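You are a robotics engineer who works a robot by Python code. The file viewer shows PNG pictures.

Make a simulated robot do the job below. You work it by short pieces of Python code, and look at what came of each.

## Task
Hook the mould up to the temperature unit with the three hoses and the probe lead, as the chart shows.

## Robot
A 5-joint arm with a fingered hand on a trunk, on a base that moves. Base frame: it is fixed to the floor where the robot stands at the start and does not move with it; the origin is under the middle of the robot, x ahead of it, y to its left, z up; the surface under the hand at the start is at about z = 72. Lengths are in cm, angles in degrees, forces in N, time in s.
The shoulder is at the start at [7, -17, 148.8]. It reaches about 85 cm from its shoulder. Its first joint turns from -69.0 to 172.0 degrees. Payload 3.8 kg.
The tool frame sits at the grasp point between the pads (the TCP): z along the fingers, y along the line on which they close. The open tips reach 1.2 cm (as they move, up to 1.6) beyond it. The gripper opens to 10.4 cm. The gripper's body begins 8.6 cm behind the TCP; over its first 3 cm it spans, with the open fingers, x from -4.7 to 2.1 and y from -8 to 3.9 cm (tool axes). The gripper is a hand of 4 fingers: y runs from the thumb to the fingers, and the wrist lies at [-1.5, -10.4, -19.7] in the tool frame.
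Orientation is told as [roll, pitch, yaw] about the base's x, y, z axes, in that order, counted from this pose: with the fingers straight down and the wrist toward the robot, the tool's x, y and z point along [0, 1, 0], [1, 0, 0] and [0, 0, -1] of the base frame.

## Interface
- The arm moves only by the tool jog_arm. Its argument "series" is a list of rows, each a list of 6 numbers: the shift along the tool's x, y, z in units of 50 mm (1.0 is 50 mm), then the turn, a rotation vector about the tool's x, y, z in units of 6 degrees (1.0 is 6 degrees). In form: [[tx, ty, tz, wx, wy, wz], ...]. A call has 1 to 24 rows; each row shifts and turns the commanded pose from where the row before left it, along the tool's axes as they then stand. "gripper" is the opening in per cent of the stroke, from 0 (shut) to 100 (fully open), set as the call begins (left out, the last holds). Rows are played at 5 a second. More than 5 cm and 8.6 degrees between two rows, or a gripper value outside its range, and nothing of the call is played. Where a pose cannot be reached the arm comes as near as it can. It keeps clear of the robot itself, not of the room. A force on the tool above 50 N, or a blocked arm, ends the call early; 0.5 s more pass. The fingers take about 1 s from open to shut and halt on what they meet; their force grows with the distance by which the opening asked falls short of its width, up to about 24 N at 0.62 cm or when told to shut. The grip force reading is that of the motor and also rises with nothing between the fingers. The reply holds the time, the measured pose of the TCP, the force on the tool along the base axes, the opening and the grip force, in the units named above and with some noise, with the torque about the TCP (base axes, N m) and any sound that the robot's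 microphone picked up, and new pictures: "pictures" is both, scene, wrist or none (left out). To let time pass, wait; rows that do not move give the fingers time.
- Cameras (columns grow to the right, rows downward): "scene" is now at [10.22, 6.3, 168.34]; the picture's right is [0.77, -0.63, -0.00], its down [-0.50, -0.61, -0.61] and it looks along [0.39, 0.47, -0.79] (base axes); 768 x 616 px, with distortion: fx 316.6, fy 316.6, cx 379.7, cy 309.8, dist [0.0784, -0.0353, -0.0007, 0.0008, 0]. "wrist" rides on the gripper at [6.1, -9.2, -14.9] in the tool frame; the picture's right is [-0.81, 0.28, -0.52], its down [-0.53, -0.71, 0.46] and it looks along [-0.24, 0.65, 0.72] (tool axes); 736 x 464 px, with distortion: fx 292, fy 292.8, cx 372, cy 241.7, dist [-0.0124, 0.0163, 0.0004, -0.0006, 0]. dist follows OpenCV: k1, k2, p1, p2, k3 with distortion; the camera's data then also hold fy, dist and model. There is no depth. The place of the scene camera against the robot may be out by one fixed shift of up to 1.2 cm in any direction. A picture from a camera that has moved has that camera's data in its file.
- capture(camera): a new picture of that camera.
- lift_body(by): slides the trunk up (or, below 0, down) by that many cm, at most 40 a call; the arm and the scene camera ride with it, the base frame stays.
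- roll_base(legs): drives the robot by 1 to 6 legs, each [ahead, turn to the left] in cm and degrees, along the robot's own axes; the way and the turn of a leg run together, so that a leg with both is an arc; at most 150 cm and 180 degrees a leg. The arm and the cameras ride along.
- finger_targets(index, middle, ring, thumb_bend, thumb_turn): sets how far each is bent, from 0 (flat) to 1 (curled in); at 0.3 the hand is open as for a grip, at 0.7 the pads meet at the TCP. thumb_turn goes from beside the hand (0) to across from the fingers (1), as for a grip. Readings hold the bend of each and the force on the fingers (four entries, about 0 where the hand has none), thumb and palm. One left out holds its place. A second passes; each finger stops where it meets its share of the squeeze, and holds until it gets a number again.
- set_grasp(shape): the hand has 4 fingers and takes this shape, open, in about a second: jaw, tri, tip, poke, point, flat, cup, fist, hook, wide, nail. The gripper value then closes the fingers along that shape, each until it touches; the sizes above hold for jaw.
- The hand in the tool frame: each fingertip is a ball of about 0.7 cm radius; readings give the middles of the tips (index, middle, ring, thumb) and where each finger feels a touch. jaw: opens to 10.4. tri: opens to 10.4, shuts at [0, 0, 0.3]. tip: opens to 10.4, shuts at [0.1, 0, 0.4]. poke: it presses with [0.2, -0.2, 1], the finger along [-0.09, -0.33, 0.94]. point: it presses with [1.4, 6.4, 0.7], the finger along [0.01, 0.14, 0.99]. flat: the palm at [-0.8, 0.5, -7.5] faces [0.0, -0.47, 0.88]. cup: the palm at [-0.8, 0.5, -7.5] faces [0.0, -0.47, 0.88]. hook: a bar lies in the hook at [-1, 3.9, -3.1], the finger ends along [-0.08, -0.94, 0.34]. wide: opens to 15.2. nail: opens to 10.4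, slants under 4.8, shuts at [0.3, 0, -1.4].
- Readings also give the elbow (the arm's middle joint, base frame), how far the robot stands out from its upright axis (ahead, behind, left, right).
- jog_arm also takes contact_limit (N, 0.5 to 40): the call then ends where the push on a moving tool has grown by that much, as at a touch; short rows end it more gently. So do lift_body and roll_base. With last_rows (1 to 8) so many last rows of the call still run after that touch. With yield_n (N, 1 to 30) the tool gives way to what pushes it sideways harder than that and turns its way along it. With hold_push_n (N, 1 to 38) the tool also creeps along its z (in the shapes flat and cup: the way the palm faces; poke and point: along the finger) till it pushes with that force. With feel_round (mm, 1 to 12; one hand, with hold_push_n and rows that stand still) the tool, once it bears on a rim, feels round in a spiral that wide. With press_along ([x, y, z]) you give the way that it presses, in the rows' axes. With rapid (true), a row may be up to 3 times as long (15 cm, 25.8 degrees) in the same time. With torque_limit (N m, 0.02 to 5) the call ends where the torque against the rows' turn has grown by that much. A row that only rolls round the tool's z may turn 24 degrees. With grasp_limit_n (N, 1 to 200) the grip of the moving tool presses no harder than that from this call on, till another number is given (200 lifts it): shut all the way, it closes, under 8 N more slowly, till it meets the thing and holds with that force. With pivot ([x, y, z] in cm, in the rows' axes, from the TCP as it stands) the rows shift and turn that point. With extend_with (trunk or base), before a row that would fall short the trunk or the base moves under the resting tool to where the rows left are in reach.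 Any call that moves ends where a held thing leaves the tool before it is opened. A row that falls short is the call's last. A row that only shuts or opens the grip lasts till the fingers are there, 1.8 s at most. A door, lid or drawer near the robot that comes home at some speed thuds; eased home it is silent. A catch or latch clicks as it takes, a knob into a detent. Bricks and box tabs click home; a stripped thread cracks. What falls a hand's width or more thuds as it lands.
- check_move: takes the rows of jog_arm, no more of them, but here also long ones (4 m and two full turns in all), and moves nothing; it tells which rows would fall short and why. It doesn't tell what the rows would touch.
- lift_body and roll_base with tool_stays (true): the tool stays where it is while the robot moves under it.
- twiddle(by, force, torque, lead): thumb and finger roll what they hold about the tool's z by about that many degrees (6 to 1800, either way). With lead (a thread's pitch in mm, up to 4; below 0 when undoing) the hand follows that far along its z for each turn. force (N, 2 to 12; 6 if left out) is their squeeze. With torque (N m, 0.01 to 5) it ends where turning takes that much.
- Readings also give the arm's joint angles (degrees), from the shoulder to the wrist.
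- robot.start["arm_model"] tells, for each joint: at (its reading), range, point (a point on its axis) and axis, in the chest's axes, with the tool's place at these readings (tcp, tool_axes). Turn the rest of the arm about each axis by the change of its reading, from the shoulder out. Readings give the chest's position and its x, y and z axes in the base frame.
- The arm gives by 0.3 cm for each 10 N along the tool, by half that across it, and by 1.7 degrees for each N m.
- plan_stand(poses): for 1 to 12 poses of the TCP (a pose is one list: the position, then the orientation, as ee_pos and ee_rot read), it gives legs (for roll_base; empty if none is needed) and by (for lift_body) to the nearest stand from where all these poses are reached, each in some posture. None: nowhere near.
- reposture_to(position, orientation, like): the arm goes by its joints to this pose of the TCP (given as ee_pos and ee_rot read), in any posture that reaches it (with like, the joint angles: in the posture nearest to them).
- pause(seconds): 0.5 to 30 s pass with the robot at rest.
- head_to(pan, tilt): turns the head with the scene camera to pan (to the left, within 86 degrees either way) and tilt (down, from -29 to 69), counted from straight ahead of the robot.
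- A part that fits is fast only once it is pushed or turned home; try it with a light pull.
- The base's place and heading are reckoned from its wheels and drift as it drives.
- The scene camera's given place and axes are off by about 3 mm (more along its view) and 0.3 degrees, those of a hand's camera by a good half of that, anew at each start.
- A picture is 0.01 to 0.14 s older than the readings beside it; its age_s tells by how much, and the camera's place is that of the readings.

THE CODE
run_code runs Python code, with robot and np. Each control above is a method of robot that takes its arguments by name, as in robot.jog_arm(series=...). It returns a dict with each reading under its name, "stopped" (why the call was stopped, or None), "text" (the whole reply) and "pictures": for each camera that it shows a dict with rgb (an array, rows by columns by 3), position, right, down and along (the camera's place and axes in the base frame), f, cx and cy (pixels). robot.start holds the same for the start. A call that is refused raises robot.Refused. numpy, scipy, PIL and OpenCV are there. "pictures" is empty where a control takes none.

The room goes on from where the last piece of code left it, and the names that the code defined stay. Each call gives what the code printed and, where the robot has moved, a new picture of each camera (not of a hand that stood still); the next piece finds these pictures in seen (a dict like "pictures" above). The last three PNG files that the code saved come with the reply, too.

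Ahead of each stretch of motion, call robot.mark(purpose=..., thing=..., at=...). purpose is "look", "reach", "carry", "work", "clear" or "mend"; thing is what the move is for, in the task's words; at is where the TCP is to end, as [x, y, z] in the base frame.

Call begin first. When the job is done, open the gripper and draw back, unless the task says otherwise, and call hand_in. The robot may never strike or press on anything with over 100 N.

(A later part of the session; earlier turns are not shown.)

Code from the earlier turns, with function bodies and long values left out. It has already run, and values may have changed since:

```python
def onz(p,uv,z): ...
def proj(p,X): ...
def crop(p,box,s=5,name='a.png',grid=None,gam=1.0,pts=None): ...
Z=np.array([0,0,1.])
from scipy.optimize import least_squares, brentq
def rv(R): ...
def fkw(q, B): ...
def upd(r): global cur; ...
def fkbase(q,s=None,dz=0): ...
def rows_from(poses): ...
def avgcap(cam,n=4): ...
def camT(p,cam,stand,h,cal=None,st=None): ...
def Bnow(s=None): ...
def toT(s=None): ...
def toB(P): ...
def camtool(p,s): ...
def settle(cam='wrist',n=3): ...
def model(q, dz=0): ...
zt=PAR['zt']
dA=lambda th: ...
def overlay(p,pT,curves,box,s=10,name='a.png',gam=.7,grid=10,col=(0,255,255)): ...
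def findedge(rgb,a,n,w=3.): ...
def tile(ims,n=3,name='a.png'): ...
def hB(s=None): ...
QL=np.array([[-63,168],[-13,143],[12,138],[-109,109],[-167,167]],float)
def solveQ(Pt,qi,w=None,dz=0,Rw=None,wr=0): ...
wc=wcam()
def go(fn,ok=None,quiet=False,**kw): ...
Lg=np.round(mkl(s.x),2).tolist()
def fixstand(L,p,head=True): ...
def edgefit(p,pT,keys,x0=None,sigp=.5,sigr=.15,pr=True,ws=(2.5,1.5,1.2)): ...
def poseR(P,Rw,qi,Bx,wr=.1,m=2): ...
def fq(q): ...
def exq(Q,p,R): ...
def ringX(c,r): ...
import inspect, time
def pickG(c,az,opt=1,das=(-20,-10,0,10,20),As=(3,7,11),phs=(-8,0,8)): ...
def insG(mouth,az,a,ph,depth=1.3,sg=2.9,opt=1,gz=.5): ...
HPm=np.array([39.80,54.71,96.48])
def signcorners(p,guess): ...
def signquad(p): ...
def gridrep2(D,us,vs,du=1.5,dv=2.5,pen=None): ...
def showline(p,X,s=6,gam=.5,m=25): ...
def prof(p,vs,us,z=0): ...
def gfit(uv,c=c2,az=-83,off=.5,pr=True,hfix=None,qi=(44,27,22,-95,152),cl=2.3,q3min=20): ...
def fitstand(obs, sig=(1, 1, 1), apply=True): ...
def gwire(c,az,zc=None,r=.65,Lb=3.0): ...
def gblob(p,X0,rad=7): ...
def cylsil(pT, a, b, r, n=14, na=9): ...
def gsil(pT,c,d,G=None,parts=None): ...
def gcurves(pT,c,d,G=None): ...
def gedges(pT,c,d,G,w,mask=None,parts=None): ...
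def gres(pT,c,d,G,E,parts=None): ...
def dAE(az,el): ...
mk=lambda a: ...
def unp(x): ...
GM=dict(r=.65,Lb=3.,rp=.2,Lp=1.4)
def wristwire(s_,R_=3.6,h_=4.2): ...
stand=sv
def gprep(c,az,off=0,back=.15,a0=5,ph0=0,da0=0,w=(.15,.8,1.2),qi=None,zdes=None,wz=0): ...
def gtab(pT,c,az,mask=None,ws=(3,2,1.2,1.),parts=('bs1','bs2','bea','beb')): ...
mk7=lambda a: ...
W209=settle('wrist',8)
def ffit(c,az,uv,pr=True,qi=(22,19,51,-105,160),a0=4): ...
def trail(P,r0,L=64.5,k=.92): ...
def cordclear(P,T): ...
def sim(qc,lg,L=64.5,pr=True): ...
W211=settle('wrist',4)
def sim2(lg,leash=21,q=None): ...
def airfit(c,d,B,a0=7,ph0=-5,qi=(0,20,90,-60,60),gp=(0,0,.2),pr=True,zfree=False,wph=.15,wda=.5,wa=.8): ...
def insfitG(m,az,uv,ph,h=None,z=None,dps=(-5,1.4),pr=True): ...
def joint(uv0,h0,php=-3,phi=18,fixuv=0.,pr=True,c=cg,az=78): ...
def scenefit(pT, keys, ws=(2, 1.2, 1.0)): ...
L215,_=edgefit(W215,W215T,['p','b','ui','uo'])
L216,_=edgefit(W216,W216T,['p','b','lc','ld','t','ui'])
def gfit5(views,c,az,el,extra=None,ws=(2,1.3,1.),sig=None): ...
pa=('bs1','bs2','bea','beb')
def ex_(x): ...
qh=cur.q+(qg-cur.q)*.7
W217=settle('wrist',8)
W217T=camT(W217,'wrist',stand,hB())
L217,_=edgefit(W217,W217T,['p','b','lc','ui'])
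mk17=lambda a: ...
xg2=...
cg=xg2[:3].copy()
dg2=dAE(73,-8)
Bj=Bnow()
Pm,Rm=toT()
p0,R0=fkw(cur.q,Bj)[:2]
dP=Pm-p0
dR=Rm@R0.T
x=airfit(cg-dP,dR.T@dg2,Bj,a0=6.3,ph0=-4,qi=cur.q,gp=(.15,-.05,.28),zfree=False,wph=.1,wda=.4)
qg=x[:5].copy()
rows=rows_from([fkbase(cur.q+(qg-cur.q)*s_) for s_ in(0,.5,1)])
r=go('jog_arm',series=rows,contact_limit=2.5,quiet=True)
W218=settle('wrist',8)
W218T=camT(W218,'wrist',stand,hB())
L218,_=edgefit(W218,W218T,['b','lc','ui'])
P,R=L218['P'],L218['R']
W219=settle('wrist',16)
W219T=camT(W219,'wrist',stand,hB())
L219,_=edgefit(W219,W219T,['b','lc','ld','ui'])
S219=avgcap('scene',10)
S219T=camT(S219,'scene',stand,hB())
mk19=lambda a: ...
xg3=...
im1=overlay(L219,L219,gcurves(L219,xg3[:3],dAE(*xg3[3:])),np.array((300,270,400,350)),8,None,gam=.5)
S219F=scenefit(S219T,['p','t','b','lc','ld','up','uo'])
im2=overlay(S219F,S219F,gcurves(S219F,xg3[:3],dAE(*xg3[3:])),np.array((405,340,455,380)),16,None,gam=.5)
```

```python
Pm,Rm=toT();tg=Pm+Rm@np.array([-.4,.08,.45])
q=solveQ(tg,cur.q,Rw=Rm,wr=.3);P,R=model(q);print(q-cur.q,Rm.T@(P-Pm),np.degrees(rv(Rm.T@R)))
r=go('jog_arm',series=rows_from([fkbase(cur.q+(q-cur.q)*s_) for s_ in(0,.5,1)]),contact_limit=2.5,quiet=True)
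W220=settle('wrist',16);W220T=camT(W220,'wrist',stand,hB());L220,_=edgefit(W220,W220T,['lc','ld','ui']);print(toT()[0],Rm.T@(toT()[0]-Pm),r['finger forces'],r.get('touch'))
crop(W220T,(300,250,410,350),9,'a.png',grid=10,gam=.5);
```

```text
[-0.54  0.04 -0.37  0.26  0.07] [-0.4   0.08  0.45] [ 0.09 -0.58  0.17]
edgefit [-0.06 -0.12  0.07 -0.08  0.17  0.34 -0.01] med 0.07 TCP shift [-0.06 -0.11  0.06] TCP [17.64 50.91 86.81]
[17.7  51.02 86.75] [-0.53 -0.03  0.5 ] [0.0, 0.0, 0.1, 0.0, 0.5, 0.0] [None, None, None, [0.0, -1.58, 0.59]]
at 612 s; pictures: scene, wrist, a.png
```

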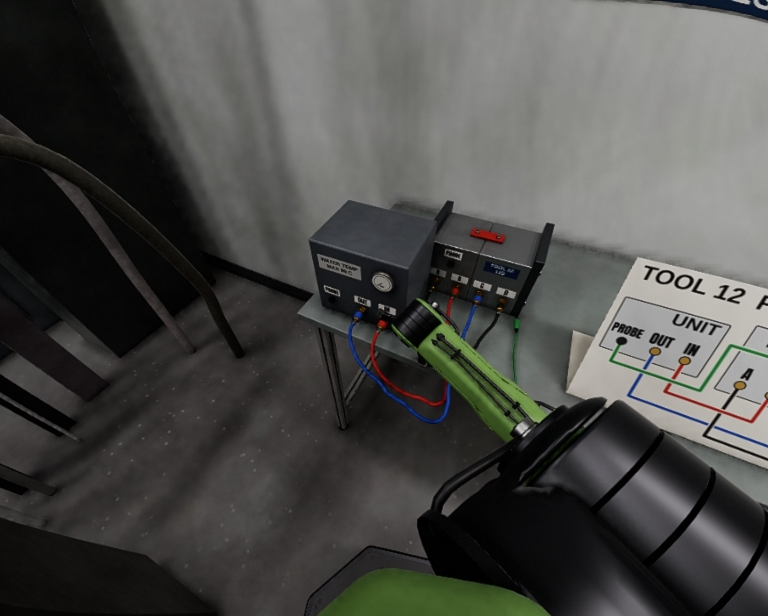

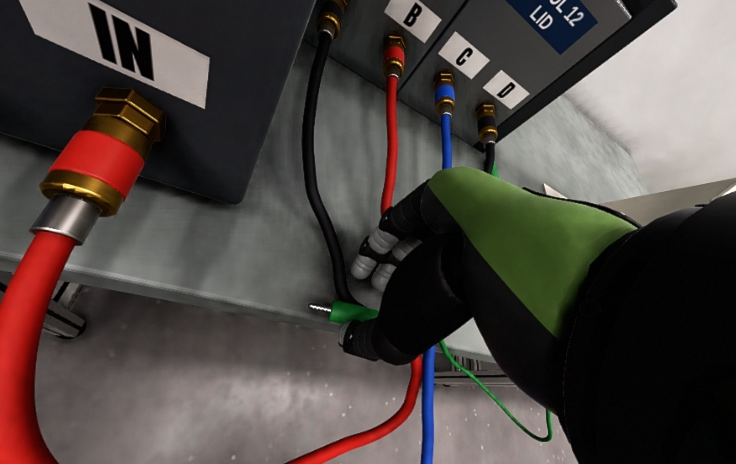

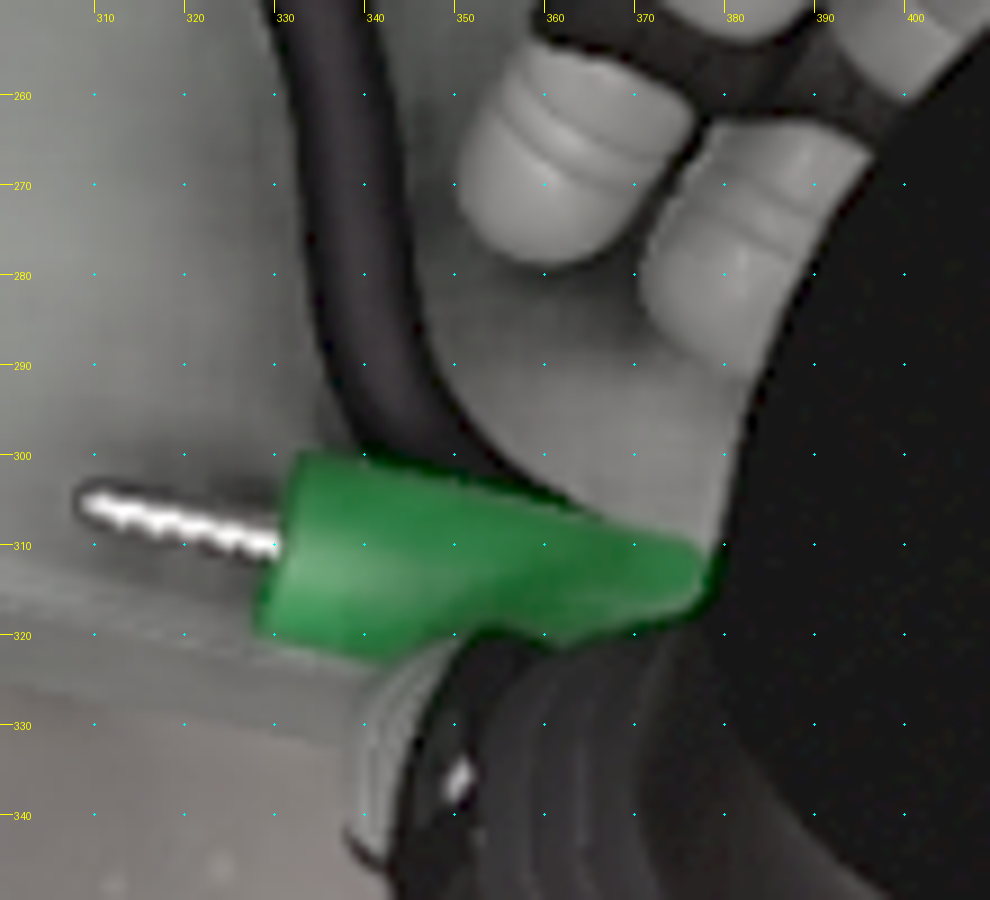

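```python
tc=np.array([0,-1.58,.59]);th=np.array(r['fingertips'][3]);print(r['fingertips'])
P,R=L220['P'],L220['R']
def ex2_(x):
    c=R.T@(x[:3]-P);d=R.T@dAE(x[3],x[4]);e=np.array([0,-2.17,.32])-c;e-=d*(e@d);return np.array([(np.linalg.norm(e)-1.36)/.05])
mk20=lambda a:~((a[:,1]>318.5)&(a[:,0]>343))&(a[:,0]<372)
c0=onz(L220,np.array([353,314.5]),86)
xg4=gfit5([(L220,mk20,('bs1','bs2','beb'))],c0,84,-15,ws=(3,2,1.3,1),sig=np.array([1,1,.5,10,10]));print(R.T@(xg4[:3]-P),R.T@dAE(*xg4[3:]))
xg4=gfit5([(L220,mk20,('bs1','bs2','beb'))],c0,84,-15,ex2_,ws=(3,2,1.3,1),sig=np.array([1,1,.5,10,10]));print(R.T@(xg4[:3]-P),R.T@dAE(*xg4[3:]))
hose=np.array([onz(L220,np.array(uv,float),85.49) for uv in([334,250],[338,270],[340,285],[344,296],[352,303],[361,309])]);print(hose[:,:2].round(2).tolist());print(((hose-P)@R).round(2).tolist())
print('edge',[onz(L220,np.array(uv,float),zt).round(2)[:2].tolist() for uv in([302,316],[330,322],[302,326],[335,333])])
print('tips',[(P+R@t).round(2).tolist() for t in np.array(r['fingertips'])[[0,1,3]]])
cv=gcurves(L220,xg4[:3],dAE(*xg4[3:]))+[np.array([[16.4,v,zt] for v in(45,50,55,60)]),np.array([[16.4,v,zt-2] for v in(45,50,55,60)])]
overlay(L220,L220,cv,np.array((295,255,475,385)),7,'a.png',gam=.5);
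```

```text
[[0.92, 2.1, 0.45], [-0.78, 2.16, 0.47], [-2.46, -0.72, -5.47], [0.0, -2.31, 0.32]]
plug [ 16.79  51.07  86.01  84.32 -20.4 ] sd [0.01 0.11 0.   2.78 8.98] med 0.05
[-0.06 -0.79  0.88] [ 0.93 -0.15  0.33]
plug [ 16.74  51.13  86.16  83.73 -20.26] sd [0.02 0.   0.07 1.26 3.55] med 0.06
[-0.02 -0.87  0.73] [ 0.93 -0.14  0.33]
[[20.97, 52.88], [19.64, 52.38], [18.66, 52.09], [18.0, 51.71], [17.67, 51.08], [17.42, 50.37]]
[[2.89, 2.72, 0.98], [2.03, 1.6, 1.11], [1.47, 0.75, 1.21], [0.91, 0.23, 1.27], [0.22, 0.1, 1.31], [-0.53, 0.07, 1.34]]
edge [[16.29, 54.1], [16.28, 52.26], [15.72, 53.99], [15.68, 51.83]]
tips [[19.86, 51.18, 86.14], [19.43, 49.54, 86.17], [15.41, 51.57, 86.7]]
at 612 s; pictures: a.png
```

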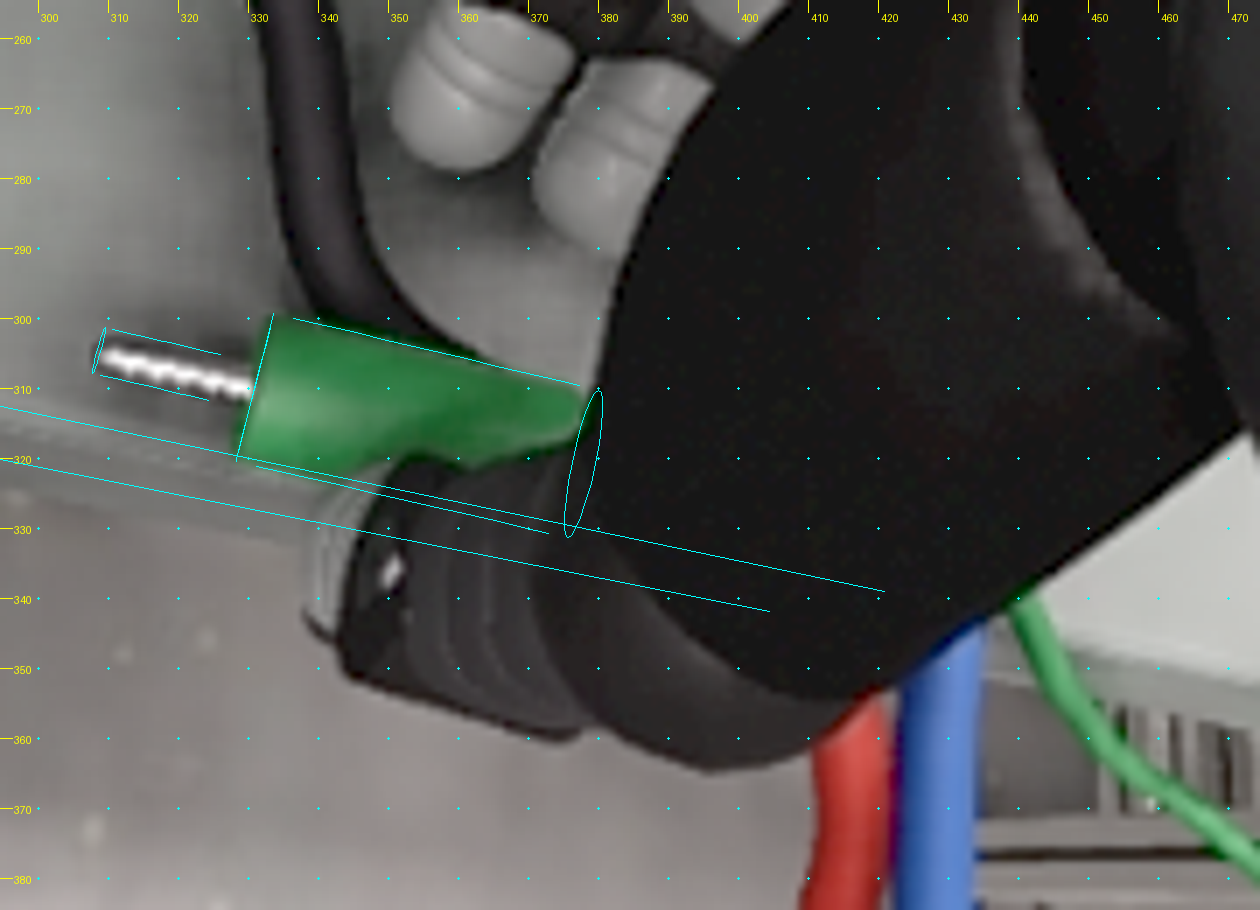

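```python
fixstand(L220,W220,head=False);Bj=Bnow()
cg=np.array([16.76,51.12,86.13]);dg2=dAE(84,-16)
def hinfo(R):
    az=np.degrees(np.arctan2(R[1,0],R[0,0]));d=dA(az);return np.round([az,np.degrees(np.arcsin(R[2,0])),np.degrees(np.arctan2(R[:,2]@np.cross(Z,d),-R[2,2]))],1)
TT=np.array([[.9,2.1,.42],[-.87,2.1,.42],[0,-2.22,.32]])
def handto(pt,X,az,tilt,ph,w=(.3,.3,.3),qi=None,dz=0,pr=True):
    def f(q):
        P,R=model(q,dz);a_=np.degrees(np.arctan2(R[1,0],R[0,0]));d=dA(a_)
        return np.r_[20*(P+R@pt-X),w[0]*(a_-az),w[1]*(np.degrees(np.arcsin(R[2,0]))-tilt),w[2]*(np.degrees(np.arctan2(R[:,2]@np.cross(Z,d),-R[2,2]))-ph),3*np.clip(QL[:,0]-1.5-q,0,None),3*np.clip(q-QL[:,1]-1.5,0,None)]
    q=least_squares(f,cur.q if qi is None else qi).x;P,R=model(q,dz)
    if pr: print('q',q.round(1),'az,tilt,phi',hinfo(R),'tips',[(P+R@t).round(2).tolist() for t in TT])
    return q
print(hinfo(toT()[1]),cur.q)
th1=cg-.6*dg2+1.55*dA(174);th1[2]=86.3
for az,tilt in((84,-2),(84,-6),(80,-4),(88,-4)):
    handto(TT[2],th1,az,tilt,0,w=(.5,.5,.05))
handto(TT[2],th1,84,-4,0,w=(.3,.3,.6));handto(TT[2],th1,84,-4,0,w=(.3,.3,.3),dz=-3);
```

```text
stand moved [-0.06 -0.11  0.06] turn 0.00
[73.4 -2.   5.2] [  -1.4   31.7  113.  -107.1   79.5]
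q [  -6.2   33.5  116.2 -100.    73.5] az,tilt,phi [84.  -2.   2.9] tips [[19.54, 51.14, 85.95], [19.35, 49.38, 86.02], [15.16, 50.71, 86.3]]
q [  -2.9   32.1  113.7 -104.1   69.2] az,tilt,phi [84. -6.  5.] tips [[19.52, 51.1, 85.73], [19.33, 49.35, 85.92], [15.16, 50.71, 86.3]]
q [  -3.5   32.4  114.2 -104.4   74. ] az,tilt,phi [80.  -4.   4.6] tips [[19.54, 50.82, 85.8], [19.24, 49.08, 85.92], [15.16, 50.71, 86.3]]
q [ -5.7  33.2 115.9 -99.5  68.7] az,tilt,phi [88. -4.  3.] tips [[19.49, 51.43, 85.91], [19.43, 49.67, 86.03], [15.16, 50.71, 86.3]]
q [ -7.8  34.2 117.3 -97.4  73.9] az,tilt,phi [85.7 -0.6  1.8] tips [[19.53, 51.28, 86.05], [19.4, 49.52, 86.07], [15.16, 50.71, 86.3]]
q [  -4.3   34.8  120.2 -106.    71.8] az,tilt,phi [84.3 -3.2  1.5] tips [[19.54, 51.17, 86.04], [19.37, 49.41, 86.14], [15.16, 50.71, 86.3]]
at 612 s; pictures: none, as the robot has not moved
```

```python
q1_=handto(TT[2],np.array([15.22,51.3,86.68]),77.5,-2,0,w=(.5,.5,.05));q2_=handto(TT[2],np.array([15.15,50.95,86.5]),81,-2,0,w=(.5,.5,.05),qi=q1_);q3_=handto(TT[2],th1,84,-2,0,w=(.5,.5,.05),qi=q2_)
rows=rows_from([fkbase(q) for q in(cur.q,q1_,q2_,q3_)]);print(np.round(rows,2));print(robot.check_move(series=rows)['text'].split('\n')[0])
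r=go('jog_arm',series=rows,contact_limit=2.5,quiet=True)
def lookg(c,az,el,mask,box=(300,250,410,350),keys=('lc','ld','ui'),parts=('bs1','bs2','beb'),extra=None,ws=(3,2,1.3,1)):
    global Wg,Lg
    Wg=settle('wrist',12);WT=camT(Wg,'wrist',stand,hB());Lg=WT;P,R=toT();print('TCP',P.round(2),hinfo(R),'tips',[(P+R@t).round(2).tolist() for t in np.array(cur.r['fingertips'])[[0,1,3]]],cur.r['finger forces'],cur.r.get('touch'))
    x=gfit5([(Lg,mask,parts)],c,az,el,extra,ws=ws,sig=np.array([1,1,.4,10,6]));print('in tool',(R.T@(x[:3]-P)).round(2),(R.T@dAE(*x[3:])).round(2))
    overlay(Lg,Lg,gcurves(Lg,x[:3],dAE(*x[3:]))+[np.array([[16.3,v,zt] for v in(45,50,55,60)])],np.array(box),9,'a.png',gam=.5);return x
xg5=lookg(cg,84,-16,mk20)
```

```text
q [  -3.1   32.2  114.6 -104.9   77. ] az,tilt,phi [77.5 -2.   4.5] tips [[19.61, 51.23, 86.21], [19.23, 49.51, 86.27], [15.22, 51.3, 86.68]]
q [  -4.8   32.9  115.6 -102.4   75.1] az,tilt,phi [81.  -2.   3.6] tips [[19.54, 51.15, 86.1], [19.26, 49.41, 86.16], [15.15, 50.95, 86.5]]
q [  -6.2   33.5  116.2 -100.    73.5] az,tilt,phi [84.  -2.   2.9] tips [[19.54, 51.14, 85.95], [19.35, 49.38, 86.02], [15.16, 50.71, 86.3]]
[[-0.03 -0.04  0.   -0.14 -0.05 -0.69]
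 [-0.04  0.    0.03 -0.16 -0.04 -0.58]
 [-0.02  0.01  0.03 -0.14 -0.03 -0.5 ]]
every row is in reach
TCP [17.55 50.4  86.44] [83.5 -2.1  2.7] tips [[19.71, 51.06, 85.86], [19.47, 49.34, 86.08], [15.4, 50.53, 86.23]] [1.2, 0.0, 0.0, 0.1, 0.0, 0.1] [[1.22, 2.2, 1.29], None, None, None]
plug [ 16.77  51.26  86.48  83.34 -14.63] sd [0.11 0.12 0.23 3.07 5.9 ] med 0.09
in tool [ 0.77 -0.87 -0.03] [0.98 0.01 0.22]
at 613 s; pictures: scene, wrist, a.png
```

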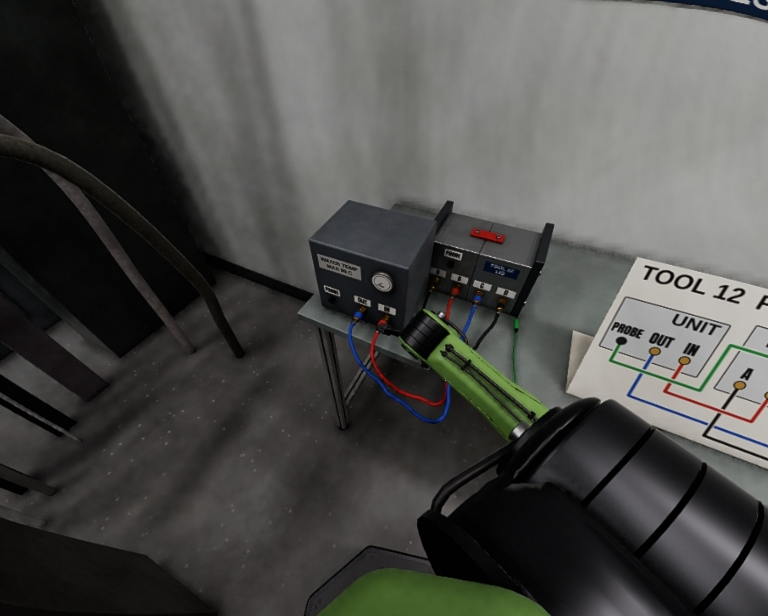

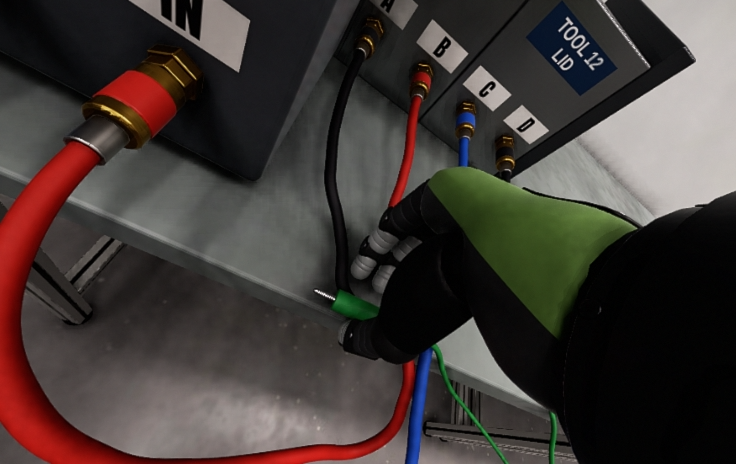

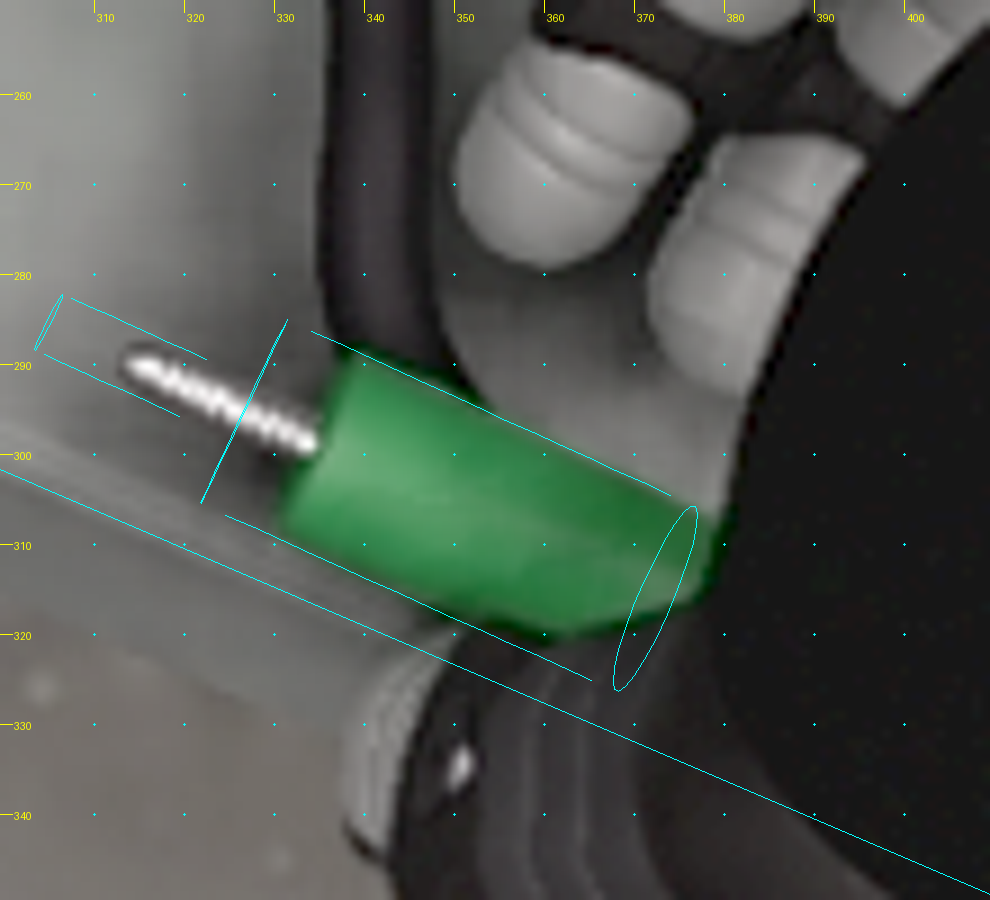

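```python
mk21=lambda a:~((a[:,1]>316.5)&(a[:,0]>345))&(a[:,0]<374)
P,R=toT();c0=onz(Lg,np.array([355.5,307.]),86.2)
xg5=lookg(c0,84,-15,mk21);
hose=np.array([onz(Lg,np.array(uv,float),85.49) for uv in([341,255],[341,270],[342,283],[347,292])]);print(hose[:,:2].round(2).tolist());print(((hose-P)@R).round(2).tolist())
```

```text
TCP [17.55 50.4  86.44] [83.5 -2.1  2.7] tips [[19.71, 51.06, 85.86], [19.47, 49.34, 86.08], [15.4, 50.53, 86.23]] [1.2, 0.0, 0.0, 0.1, 0.0, 0.1] [[1.22, 2.2, 1.29], None, None, None]
plug [ 16.7   50.75  86.65  82.2  -16.63] sd [0.06 0.   0.13 2.01 4.16] med 0.06
in tool [ 0.24 -0.89 -0.18] [0.97 0.03 0.25]
[[20.26, 52.42], [19.23, 52.1], [18.41, 51.77], [17.98, 51.26]]
[[2.35, 2.51, 0.74], [1.92, 1.52, 0.81], [1.49, 0.74, 0.86], [0.94, 0.38, 0.9]]
at 613 s; pictures: a.png
```

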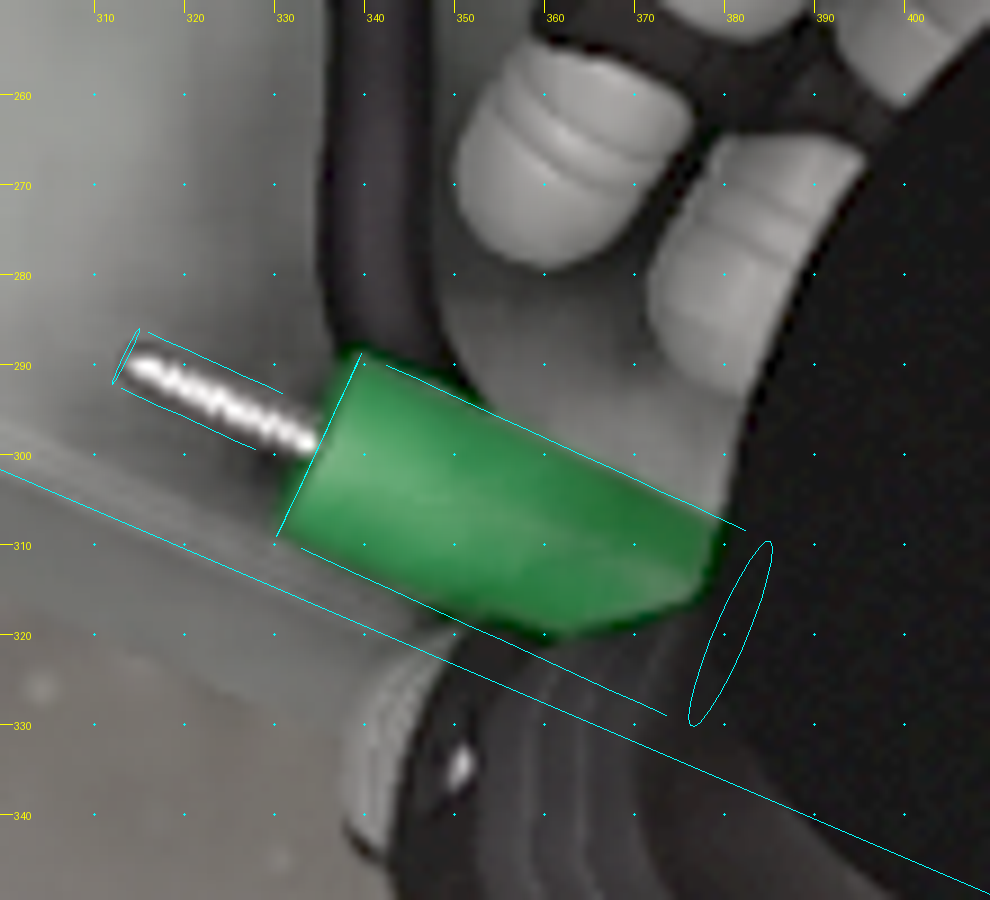

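```python
cg=np.array([16.77,50.72,86.55])
q=handto(np.array([.18,-.78,.28]),cg,83,-7,0,w=(.5,.5,.05))
r=go('jog_arm',series=rows_from([fkbase(cur.q+(q-cur.q)*s_) for s_ in(0,.5,1)]),contact_limit=3,quiet=True)
xg6=lookg(cg,83,-15,mk21)
```

```text
q [  -1.5   31.8  113.3 -106.1   68.5] az,tilt,phi [83.  -7.   5.4] tips [[19.68, 51.03, 86.06], [19.47, 49.29, 86.27], [15.32, 50.73, 86.66]]
TCP [17.51 50.52 86.72] [82.8 -6.7  5.4] tips [[19.62, 51.11, 85.99], [19.49, 49.44, 86.22], [15.36, 50.66, 86.63]] [0.1, 0.1, 0.0, 0.0, 0.1, 0.1] None
plug [ 16.86  50.57  86.49  80.5  -20.97] sd [0.08 0.09 0.2  0.85 0.04] med 0.05
in tool [ 0.   -0.63  0.3 ] [0.97 0.06 0.24]
at 614 s; pictures: scene, wrist, a.png
```

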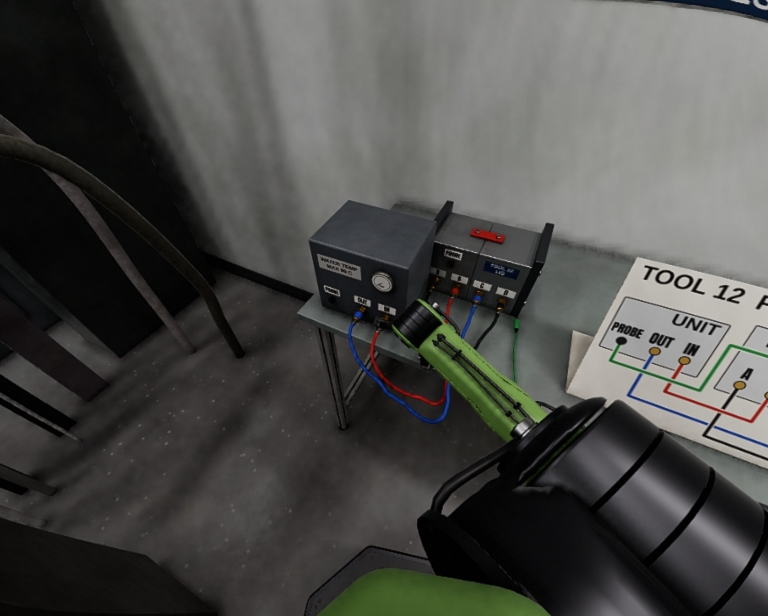

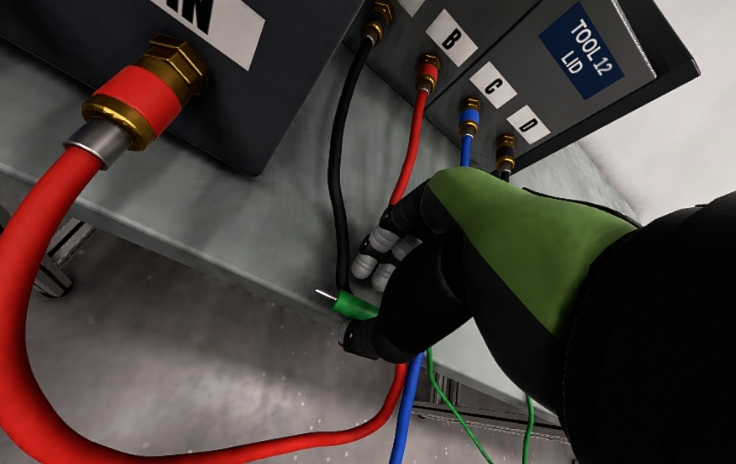

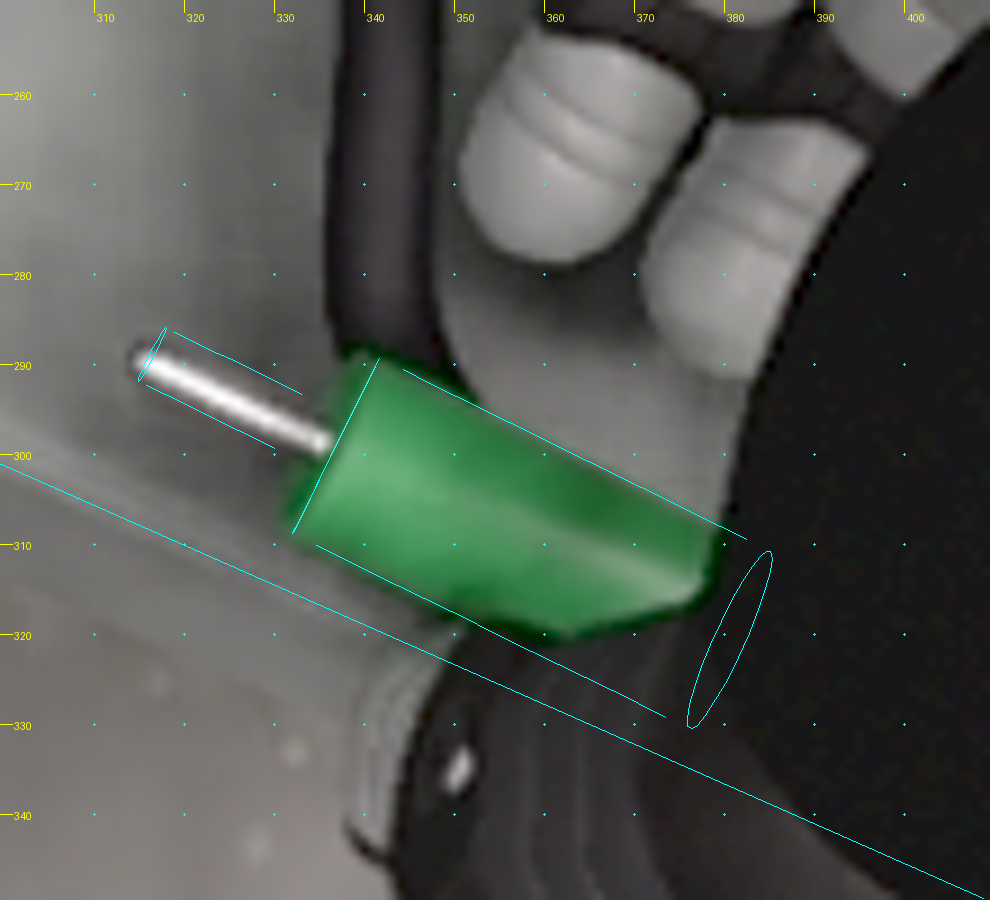

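```python
Pm,Rm=toT();q=solveQ(Pm+Rm@np.array([-.1,-.1,-.15]),cur.q,Rw=Rm,wr=.3)
rows=[[0]*6]*1+rows_from([fkbase(cur.q),fkbase(q)])+[[0]*6]*8
r=go('jog_arm',series=rows,gripper=0,grasp_limit_n=8)
xg7=lookg(toT()[0]+toT()[1]@np.array([.15,-.1,.3]),83,-15,lambda a:a[:,1]<303,box=(305,245,415,345))
```

```text
[jog_arm] stopped None; time_s 617.2; ee_pos [8.11, 50.82, 86.89]; ee_rot [-6.7, 5.2, 3.1]; force [0.0, 0.4, 0.3]; torque [-0.01, 0.01, 0.01]
finger_gap 0.27; gripper_force 8.5; finger forces [5.2, 5.0, 0.0, 0.1, 9.9, 0.1]
fingertips [[0.96, 0.98, 0.44], [-0.97, 1.12, 0.37], [-2.57, -0.38, -6.57], [0.03, -1.09, 0.45]]
joint angles [-1.9, 32.0, 0.0, 113.9, 0.0, -106.1, 68.7]; chest position [-40.86, 26.28, 129.79]; 
  >> mean force: [0.03, 0.07, 0.04]
  >> touch: [[0.92, 0.53, 0.18], [-0.87, 0.66, 0.34], -, [0.03, -0.63, 0.18]]
  >> joints allow a turn about the tool's z of: [0.0, 0.0]
TCP [17.5  50.4  86.91] [83.2 -6.7  5.1] tips [[18.53, 51.17, 86.28], [18.45, 49.26, 86.56], [16.38, 50.52, 86.56]] [5.2, 5.0, 0.0, 0.1, 9.9, 0.1] [[0.92, 0.53, 0.18], [-0.87, 0.66, 0.34], None, [0.03, -0.63, 0.18]]
plug [ 17.22  50.57  86.58  84.65 -17.39] sd [0.18 0.18 0.39 3.22 6.  ] med 0.03
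in tool [ 0.17 -0.26  0.33] [ 0.98 -0.01  0.19]
at 617 s; pictures: scene, wrist, a.png
```

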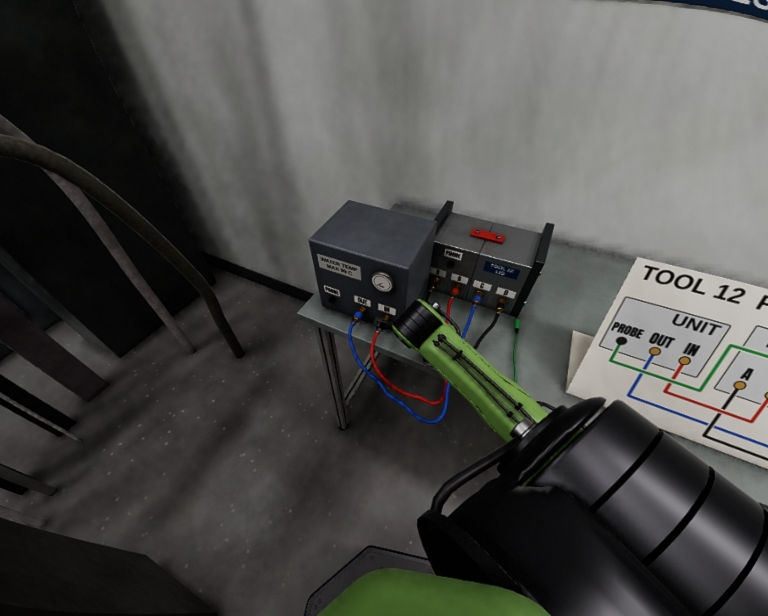

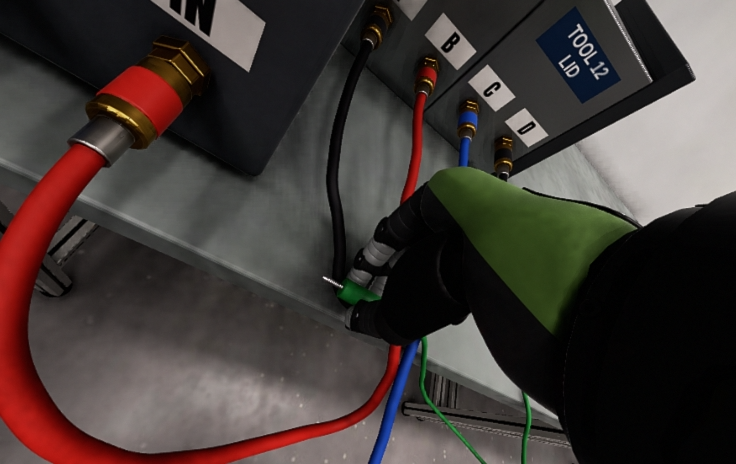

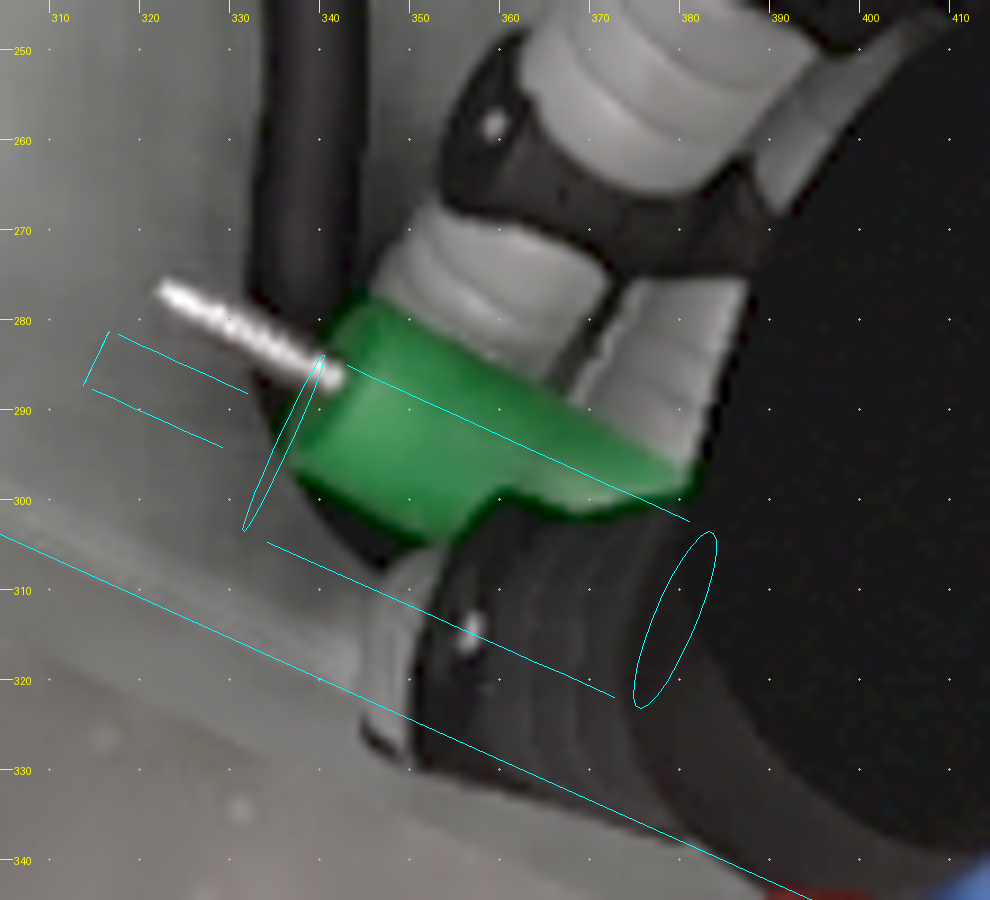

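```python
robot.mark(purpose='carry',thing='green probe lead plug to the mould PROBE socket',at=toB(HPm-[2.8,0,-.3]).round(1).tolist())
r=go('lift_body',by=3,contact_limit=4)
W221=settle('wrist',16);W221T=camT(W221,'wrist',stand,hB())
crop(W221T,(310,255,390,325),13,'a.png',grid=10,gam=.7);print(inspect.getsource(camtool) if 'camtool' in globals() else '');print({k:v for k,v in wc.items() if k!='rgb'})
```

```text
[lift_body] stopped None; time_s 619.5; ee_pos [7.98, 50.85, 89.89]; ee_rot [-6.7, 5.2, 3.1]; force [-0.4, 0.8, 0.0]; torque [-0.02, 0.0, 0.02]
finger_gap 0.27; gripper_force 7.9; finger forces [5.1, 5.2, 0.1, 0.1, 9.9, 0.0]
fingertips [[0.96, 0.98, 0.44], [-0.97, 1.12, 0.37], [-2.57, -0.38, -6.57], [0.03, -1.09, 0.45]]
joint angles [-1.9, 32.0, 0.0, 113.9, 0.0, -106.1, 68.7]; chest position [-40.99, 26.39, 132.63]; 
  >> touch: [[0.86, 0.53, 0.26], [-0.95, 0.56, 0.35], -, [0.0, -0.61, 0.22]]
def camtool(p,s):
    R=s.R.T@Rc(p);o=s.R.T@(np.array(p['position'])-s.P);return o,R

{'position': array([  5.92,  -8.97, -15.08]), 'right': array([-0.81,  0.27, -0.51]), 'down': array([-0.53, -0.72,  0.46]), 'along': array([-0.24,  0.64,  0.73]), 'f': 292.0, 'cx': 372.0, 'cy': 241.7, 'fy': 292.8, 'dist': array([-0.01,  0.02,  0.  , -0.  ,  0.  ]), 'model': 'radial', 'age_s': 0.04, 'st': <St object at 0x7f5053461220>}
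at 620 s; pictures: scene, wrist, a.png
```

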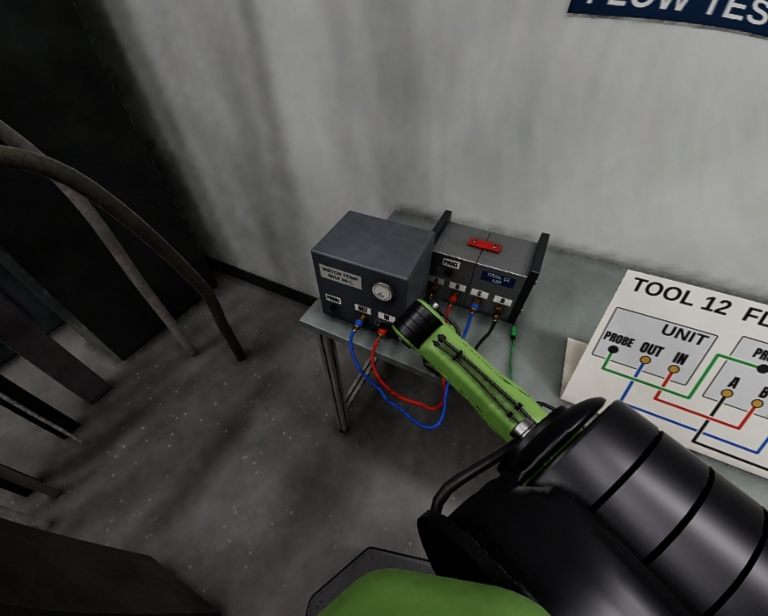

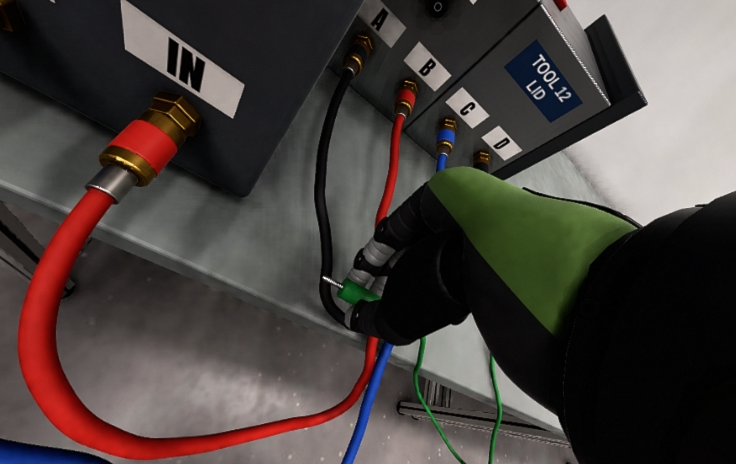

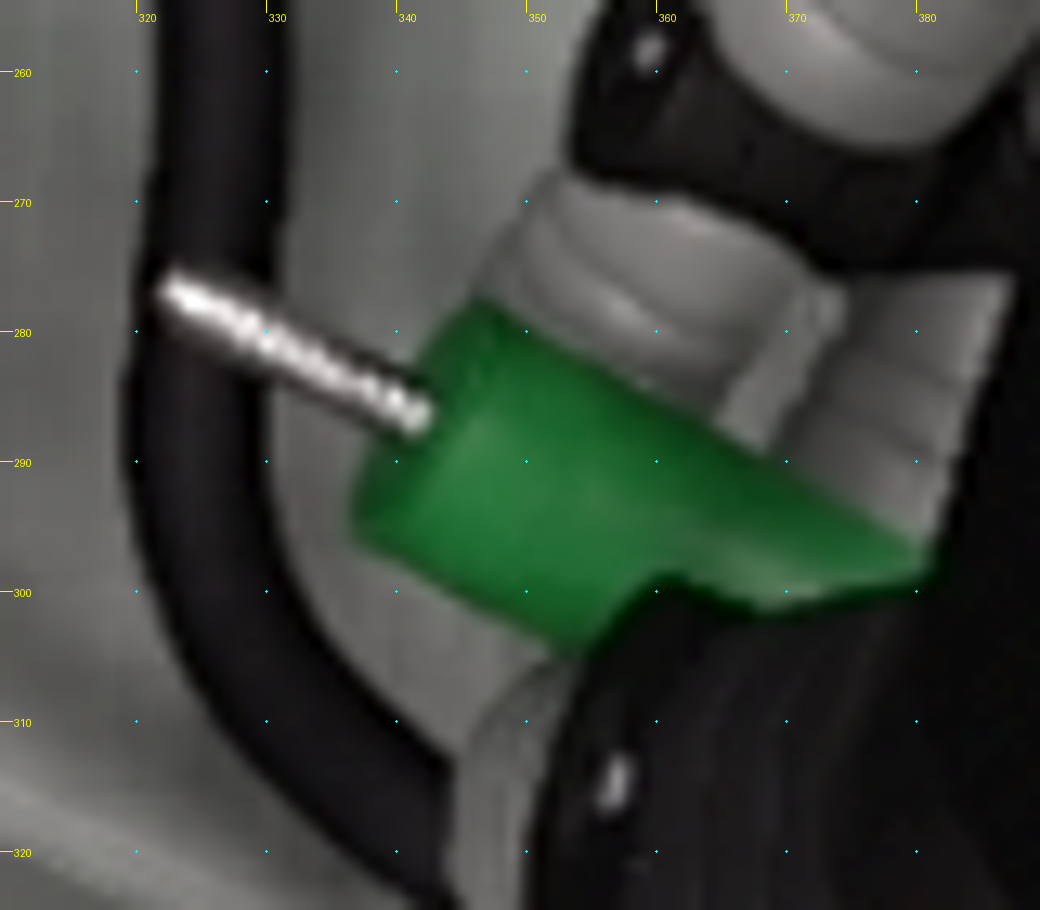

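```python
def gpts(cam,c,d,G=GM):
    f=c+d*G['Lb']/2;B=cylsil(cam,c-d*G['Lb']/2,f,G['r'],22);o=cam['position'];w=o-f;w-=d*(w@d);e1=w/np.linalg.norm(w);e2=np.cross(d,e1)
    t=np.radians(np.r_[np.linspace(-72,-25,6)]);arc=lambda t:f+G['r']*(np.outer(np.cos(t),e1)+np.outer(np.sin(t),e2))
    return dict(s1=B['s1'],s2=B['s2'],far1=arc(np.pi+t),far2=arc(np.pi-t),near1=arc(t),near2=arc(-t),near0=arc(np.radians(np.linspace(-20,20,5))))
def dvec(x): return np.array([np.sqrt(1-x[3]**2-x[4]**2),x[3],x[4]])
def ghand(p,x0,yc,sy=.04,prior=None,parts=('s1','s2','far1','far2','near1','near2','near0'),ws=(2.,1.3,1.,.9),thumb=None,show=True,wn=.5):
    cam=dict(wc);cam['rgb']=p['rgb'];x=np.array(x0,float)
    if thumb is None: thumb=lambda a:(a[:,0]<378)&~((a[:,1]>296.5)&(a[:,0]>351))
    for w in ws:
        S_=gpts(cam,x[:3],dvec(x));U=[];N=[];Wt=[]
        for k in parts:
            a=proj(cam,S_[k]);t=np.gradient(a,axis=0);t/=np.linalg.norm(t,axis=1)[:,None];n=np.c_[-t[:,1],t[:,0]]
            uv,st=findedge(p['rgb'],a,n,w);U.append(uv);N.append(n);Wt.append(np.clip(st/15,0,1)*thumb(a)*(wn if k.startswith('near') else 1))
        U,N,Wt=np.vstack(U),np.vstack(N),np.concatenate(Wt)
        def f(x):
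            S_=gpts(cam,x[:3],dvec(x));e=((U-proj(cam,np.vstack([S_[k] for k in parts])))*N).sum(1)*Wt/.5
            return np.r_[e,(x[1]-yc)/sy*1.5,[] if prior is None else prior(x)]
        s=least_squares(f,x,loss='soft_l1');x=s.x
    sd=np.sqrt(np.diag(np.linalg.inv(s.jac.T@s.jac)));H=dict(tip=x[:3]+2.9*dvec(x),d=dvec(x),opt=1,c=x[:3].copy())
    print('in hand',x.round(3),'sd',sd.round(3),'tip',H['tip'].round(2),'tip px',proj(cam,H['tip']).round(1))
    im=None
    if show:
        S_=gpts(cam,x[:3],dvec(x));f_=x[:3]+1.5*dvec(x);P_=cylsil(cam,f_,H['tip'],.2)
        im=overlay(cam,cam,list(S_.values())+[P_['s1'],P_['s2'],P_['eb']],np.array((310,262,385,315)),11,None,gam=.7)
    return x,H,im
np.set_printoptions(precision=3,suppress=True)
th0=lambda a:(a[:,0]<370)&~((a[:,1]>302)&(a[:,0]>344))
xA,HA_,i1=ghand(W209,[.09,-.18,.49,.08,.09],-.18,thumb=th0);xB,HB_,i2=ghand(W211,[.09,-.18,.6,.08,.09],-.18,thumb=th0)
xC,HC_,i3=ghand(W221,[.05,-.03,.05,-.03,.03],-.03);xD,HD_,i4=ghand(Wg,[.05,-.03,.05,-.03,.03],-.03)
tile([i1,i2,i3,i4],2);
```

```text
in hand [ 0.127 -0.172  0.478  0.13   0.18 ] sd [0.017 0.028 0.051 0.015 0.021] tip [2.95 0.2  1.  ] tip px [318.6 279.2]
in hand [ 0.157 -0.164  0.663  0.126  0.166] sd [0.019 0.033 0.058 0.015 0.021] tip [2.99 0.2  1.15] tip px [317.1 279.7]
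in hand [ 0.169 -0.015 -0.05  -0.025 -0.007] sd [0.017 0.032 0.053 0.014 0.019] tip [ 3.07 -0.09 -0.07] tip px [321.9 275.6]
in hand [ 0.17  -0.011 -0.042 -0.012  0.001] sd [0.018 0.035 0.057 0.014 0.018] tip [ 3.07 -0.05 -0.04] tip px [321.9 275.2]
at 620 s; pictures: a.png
```

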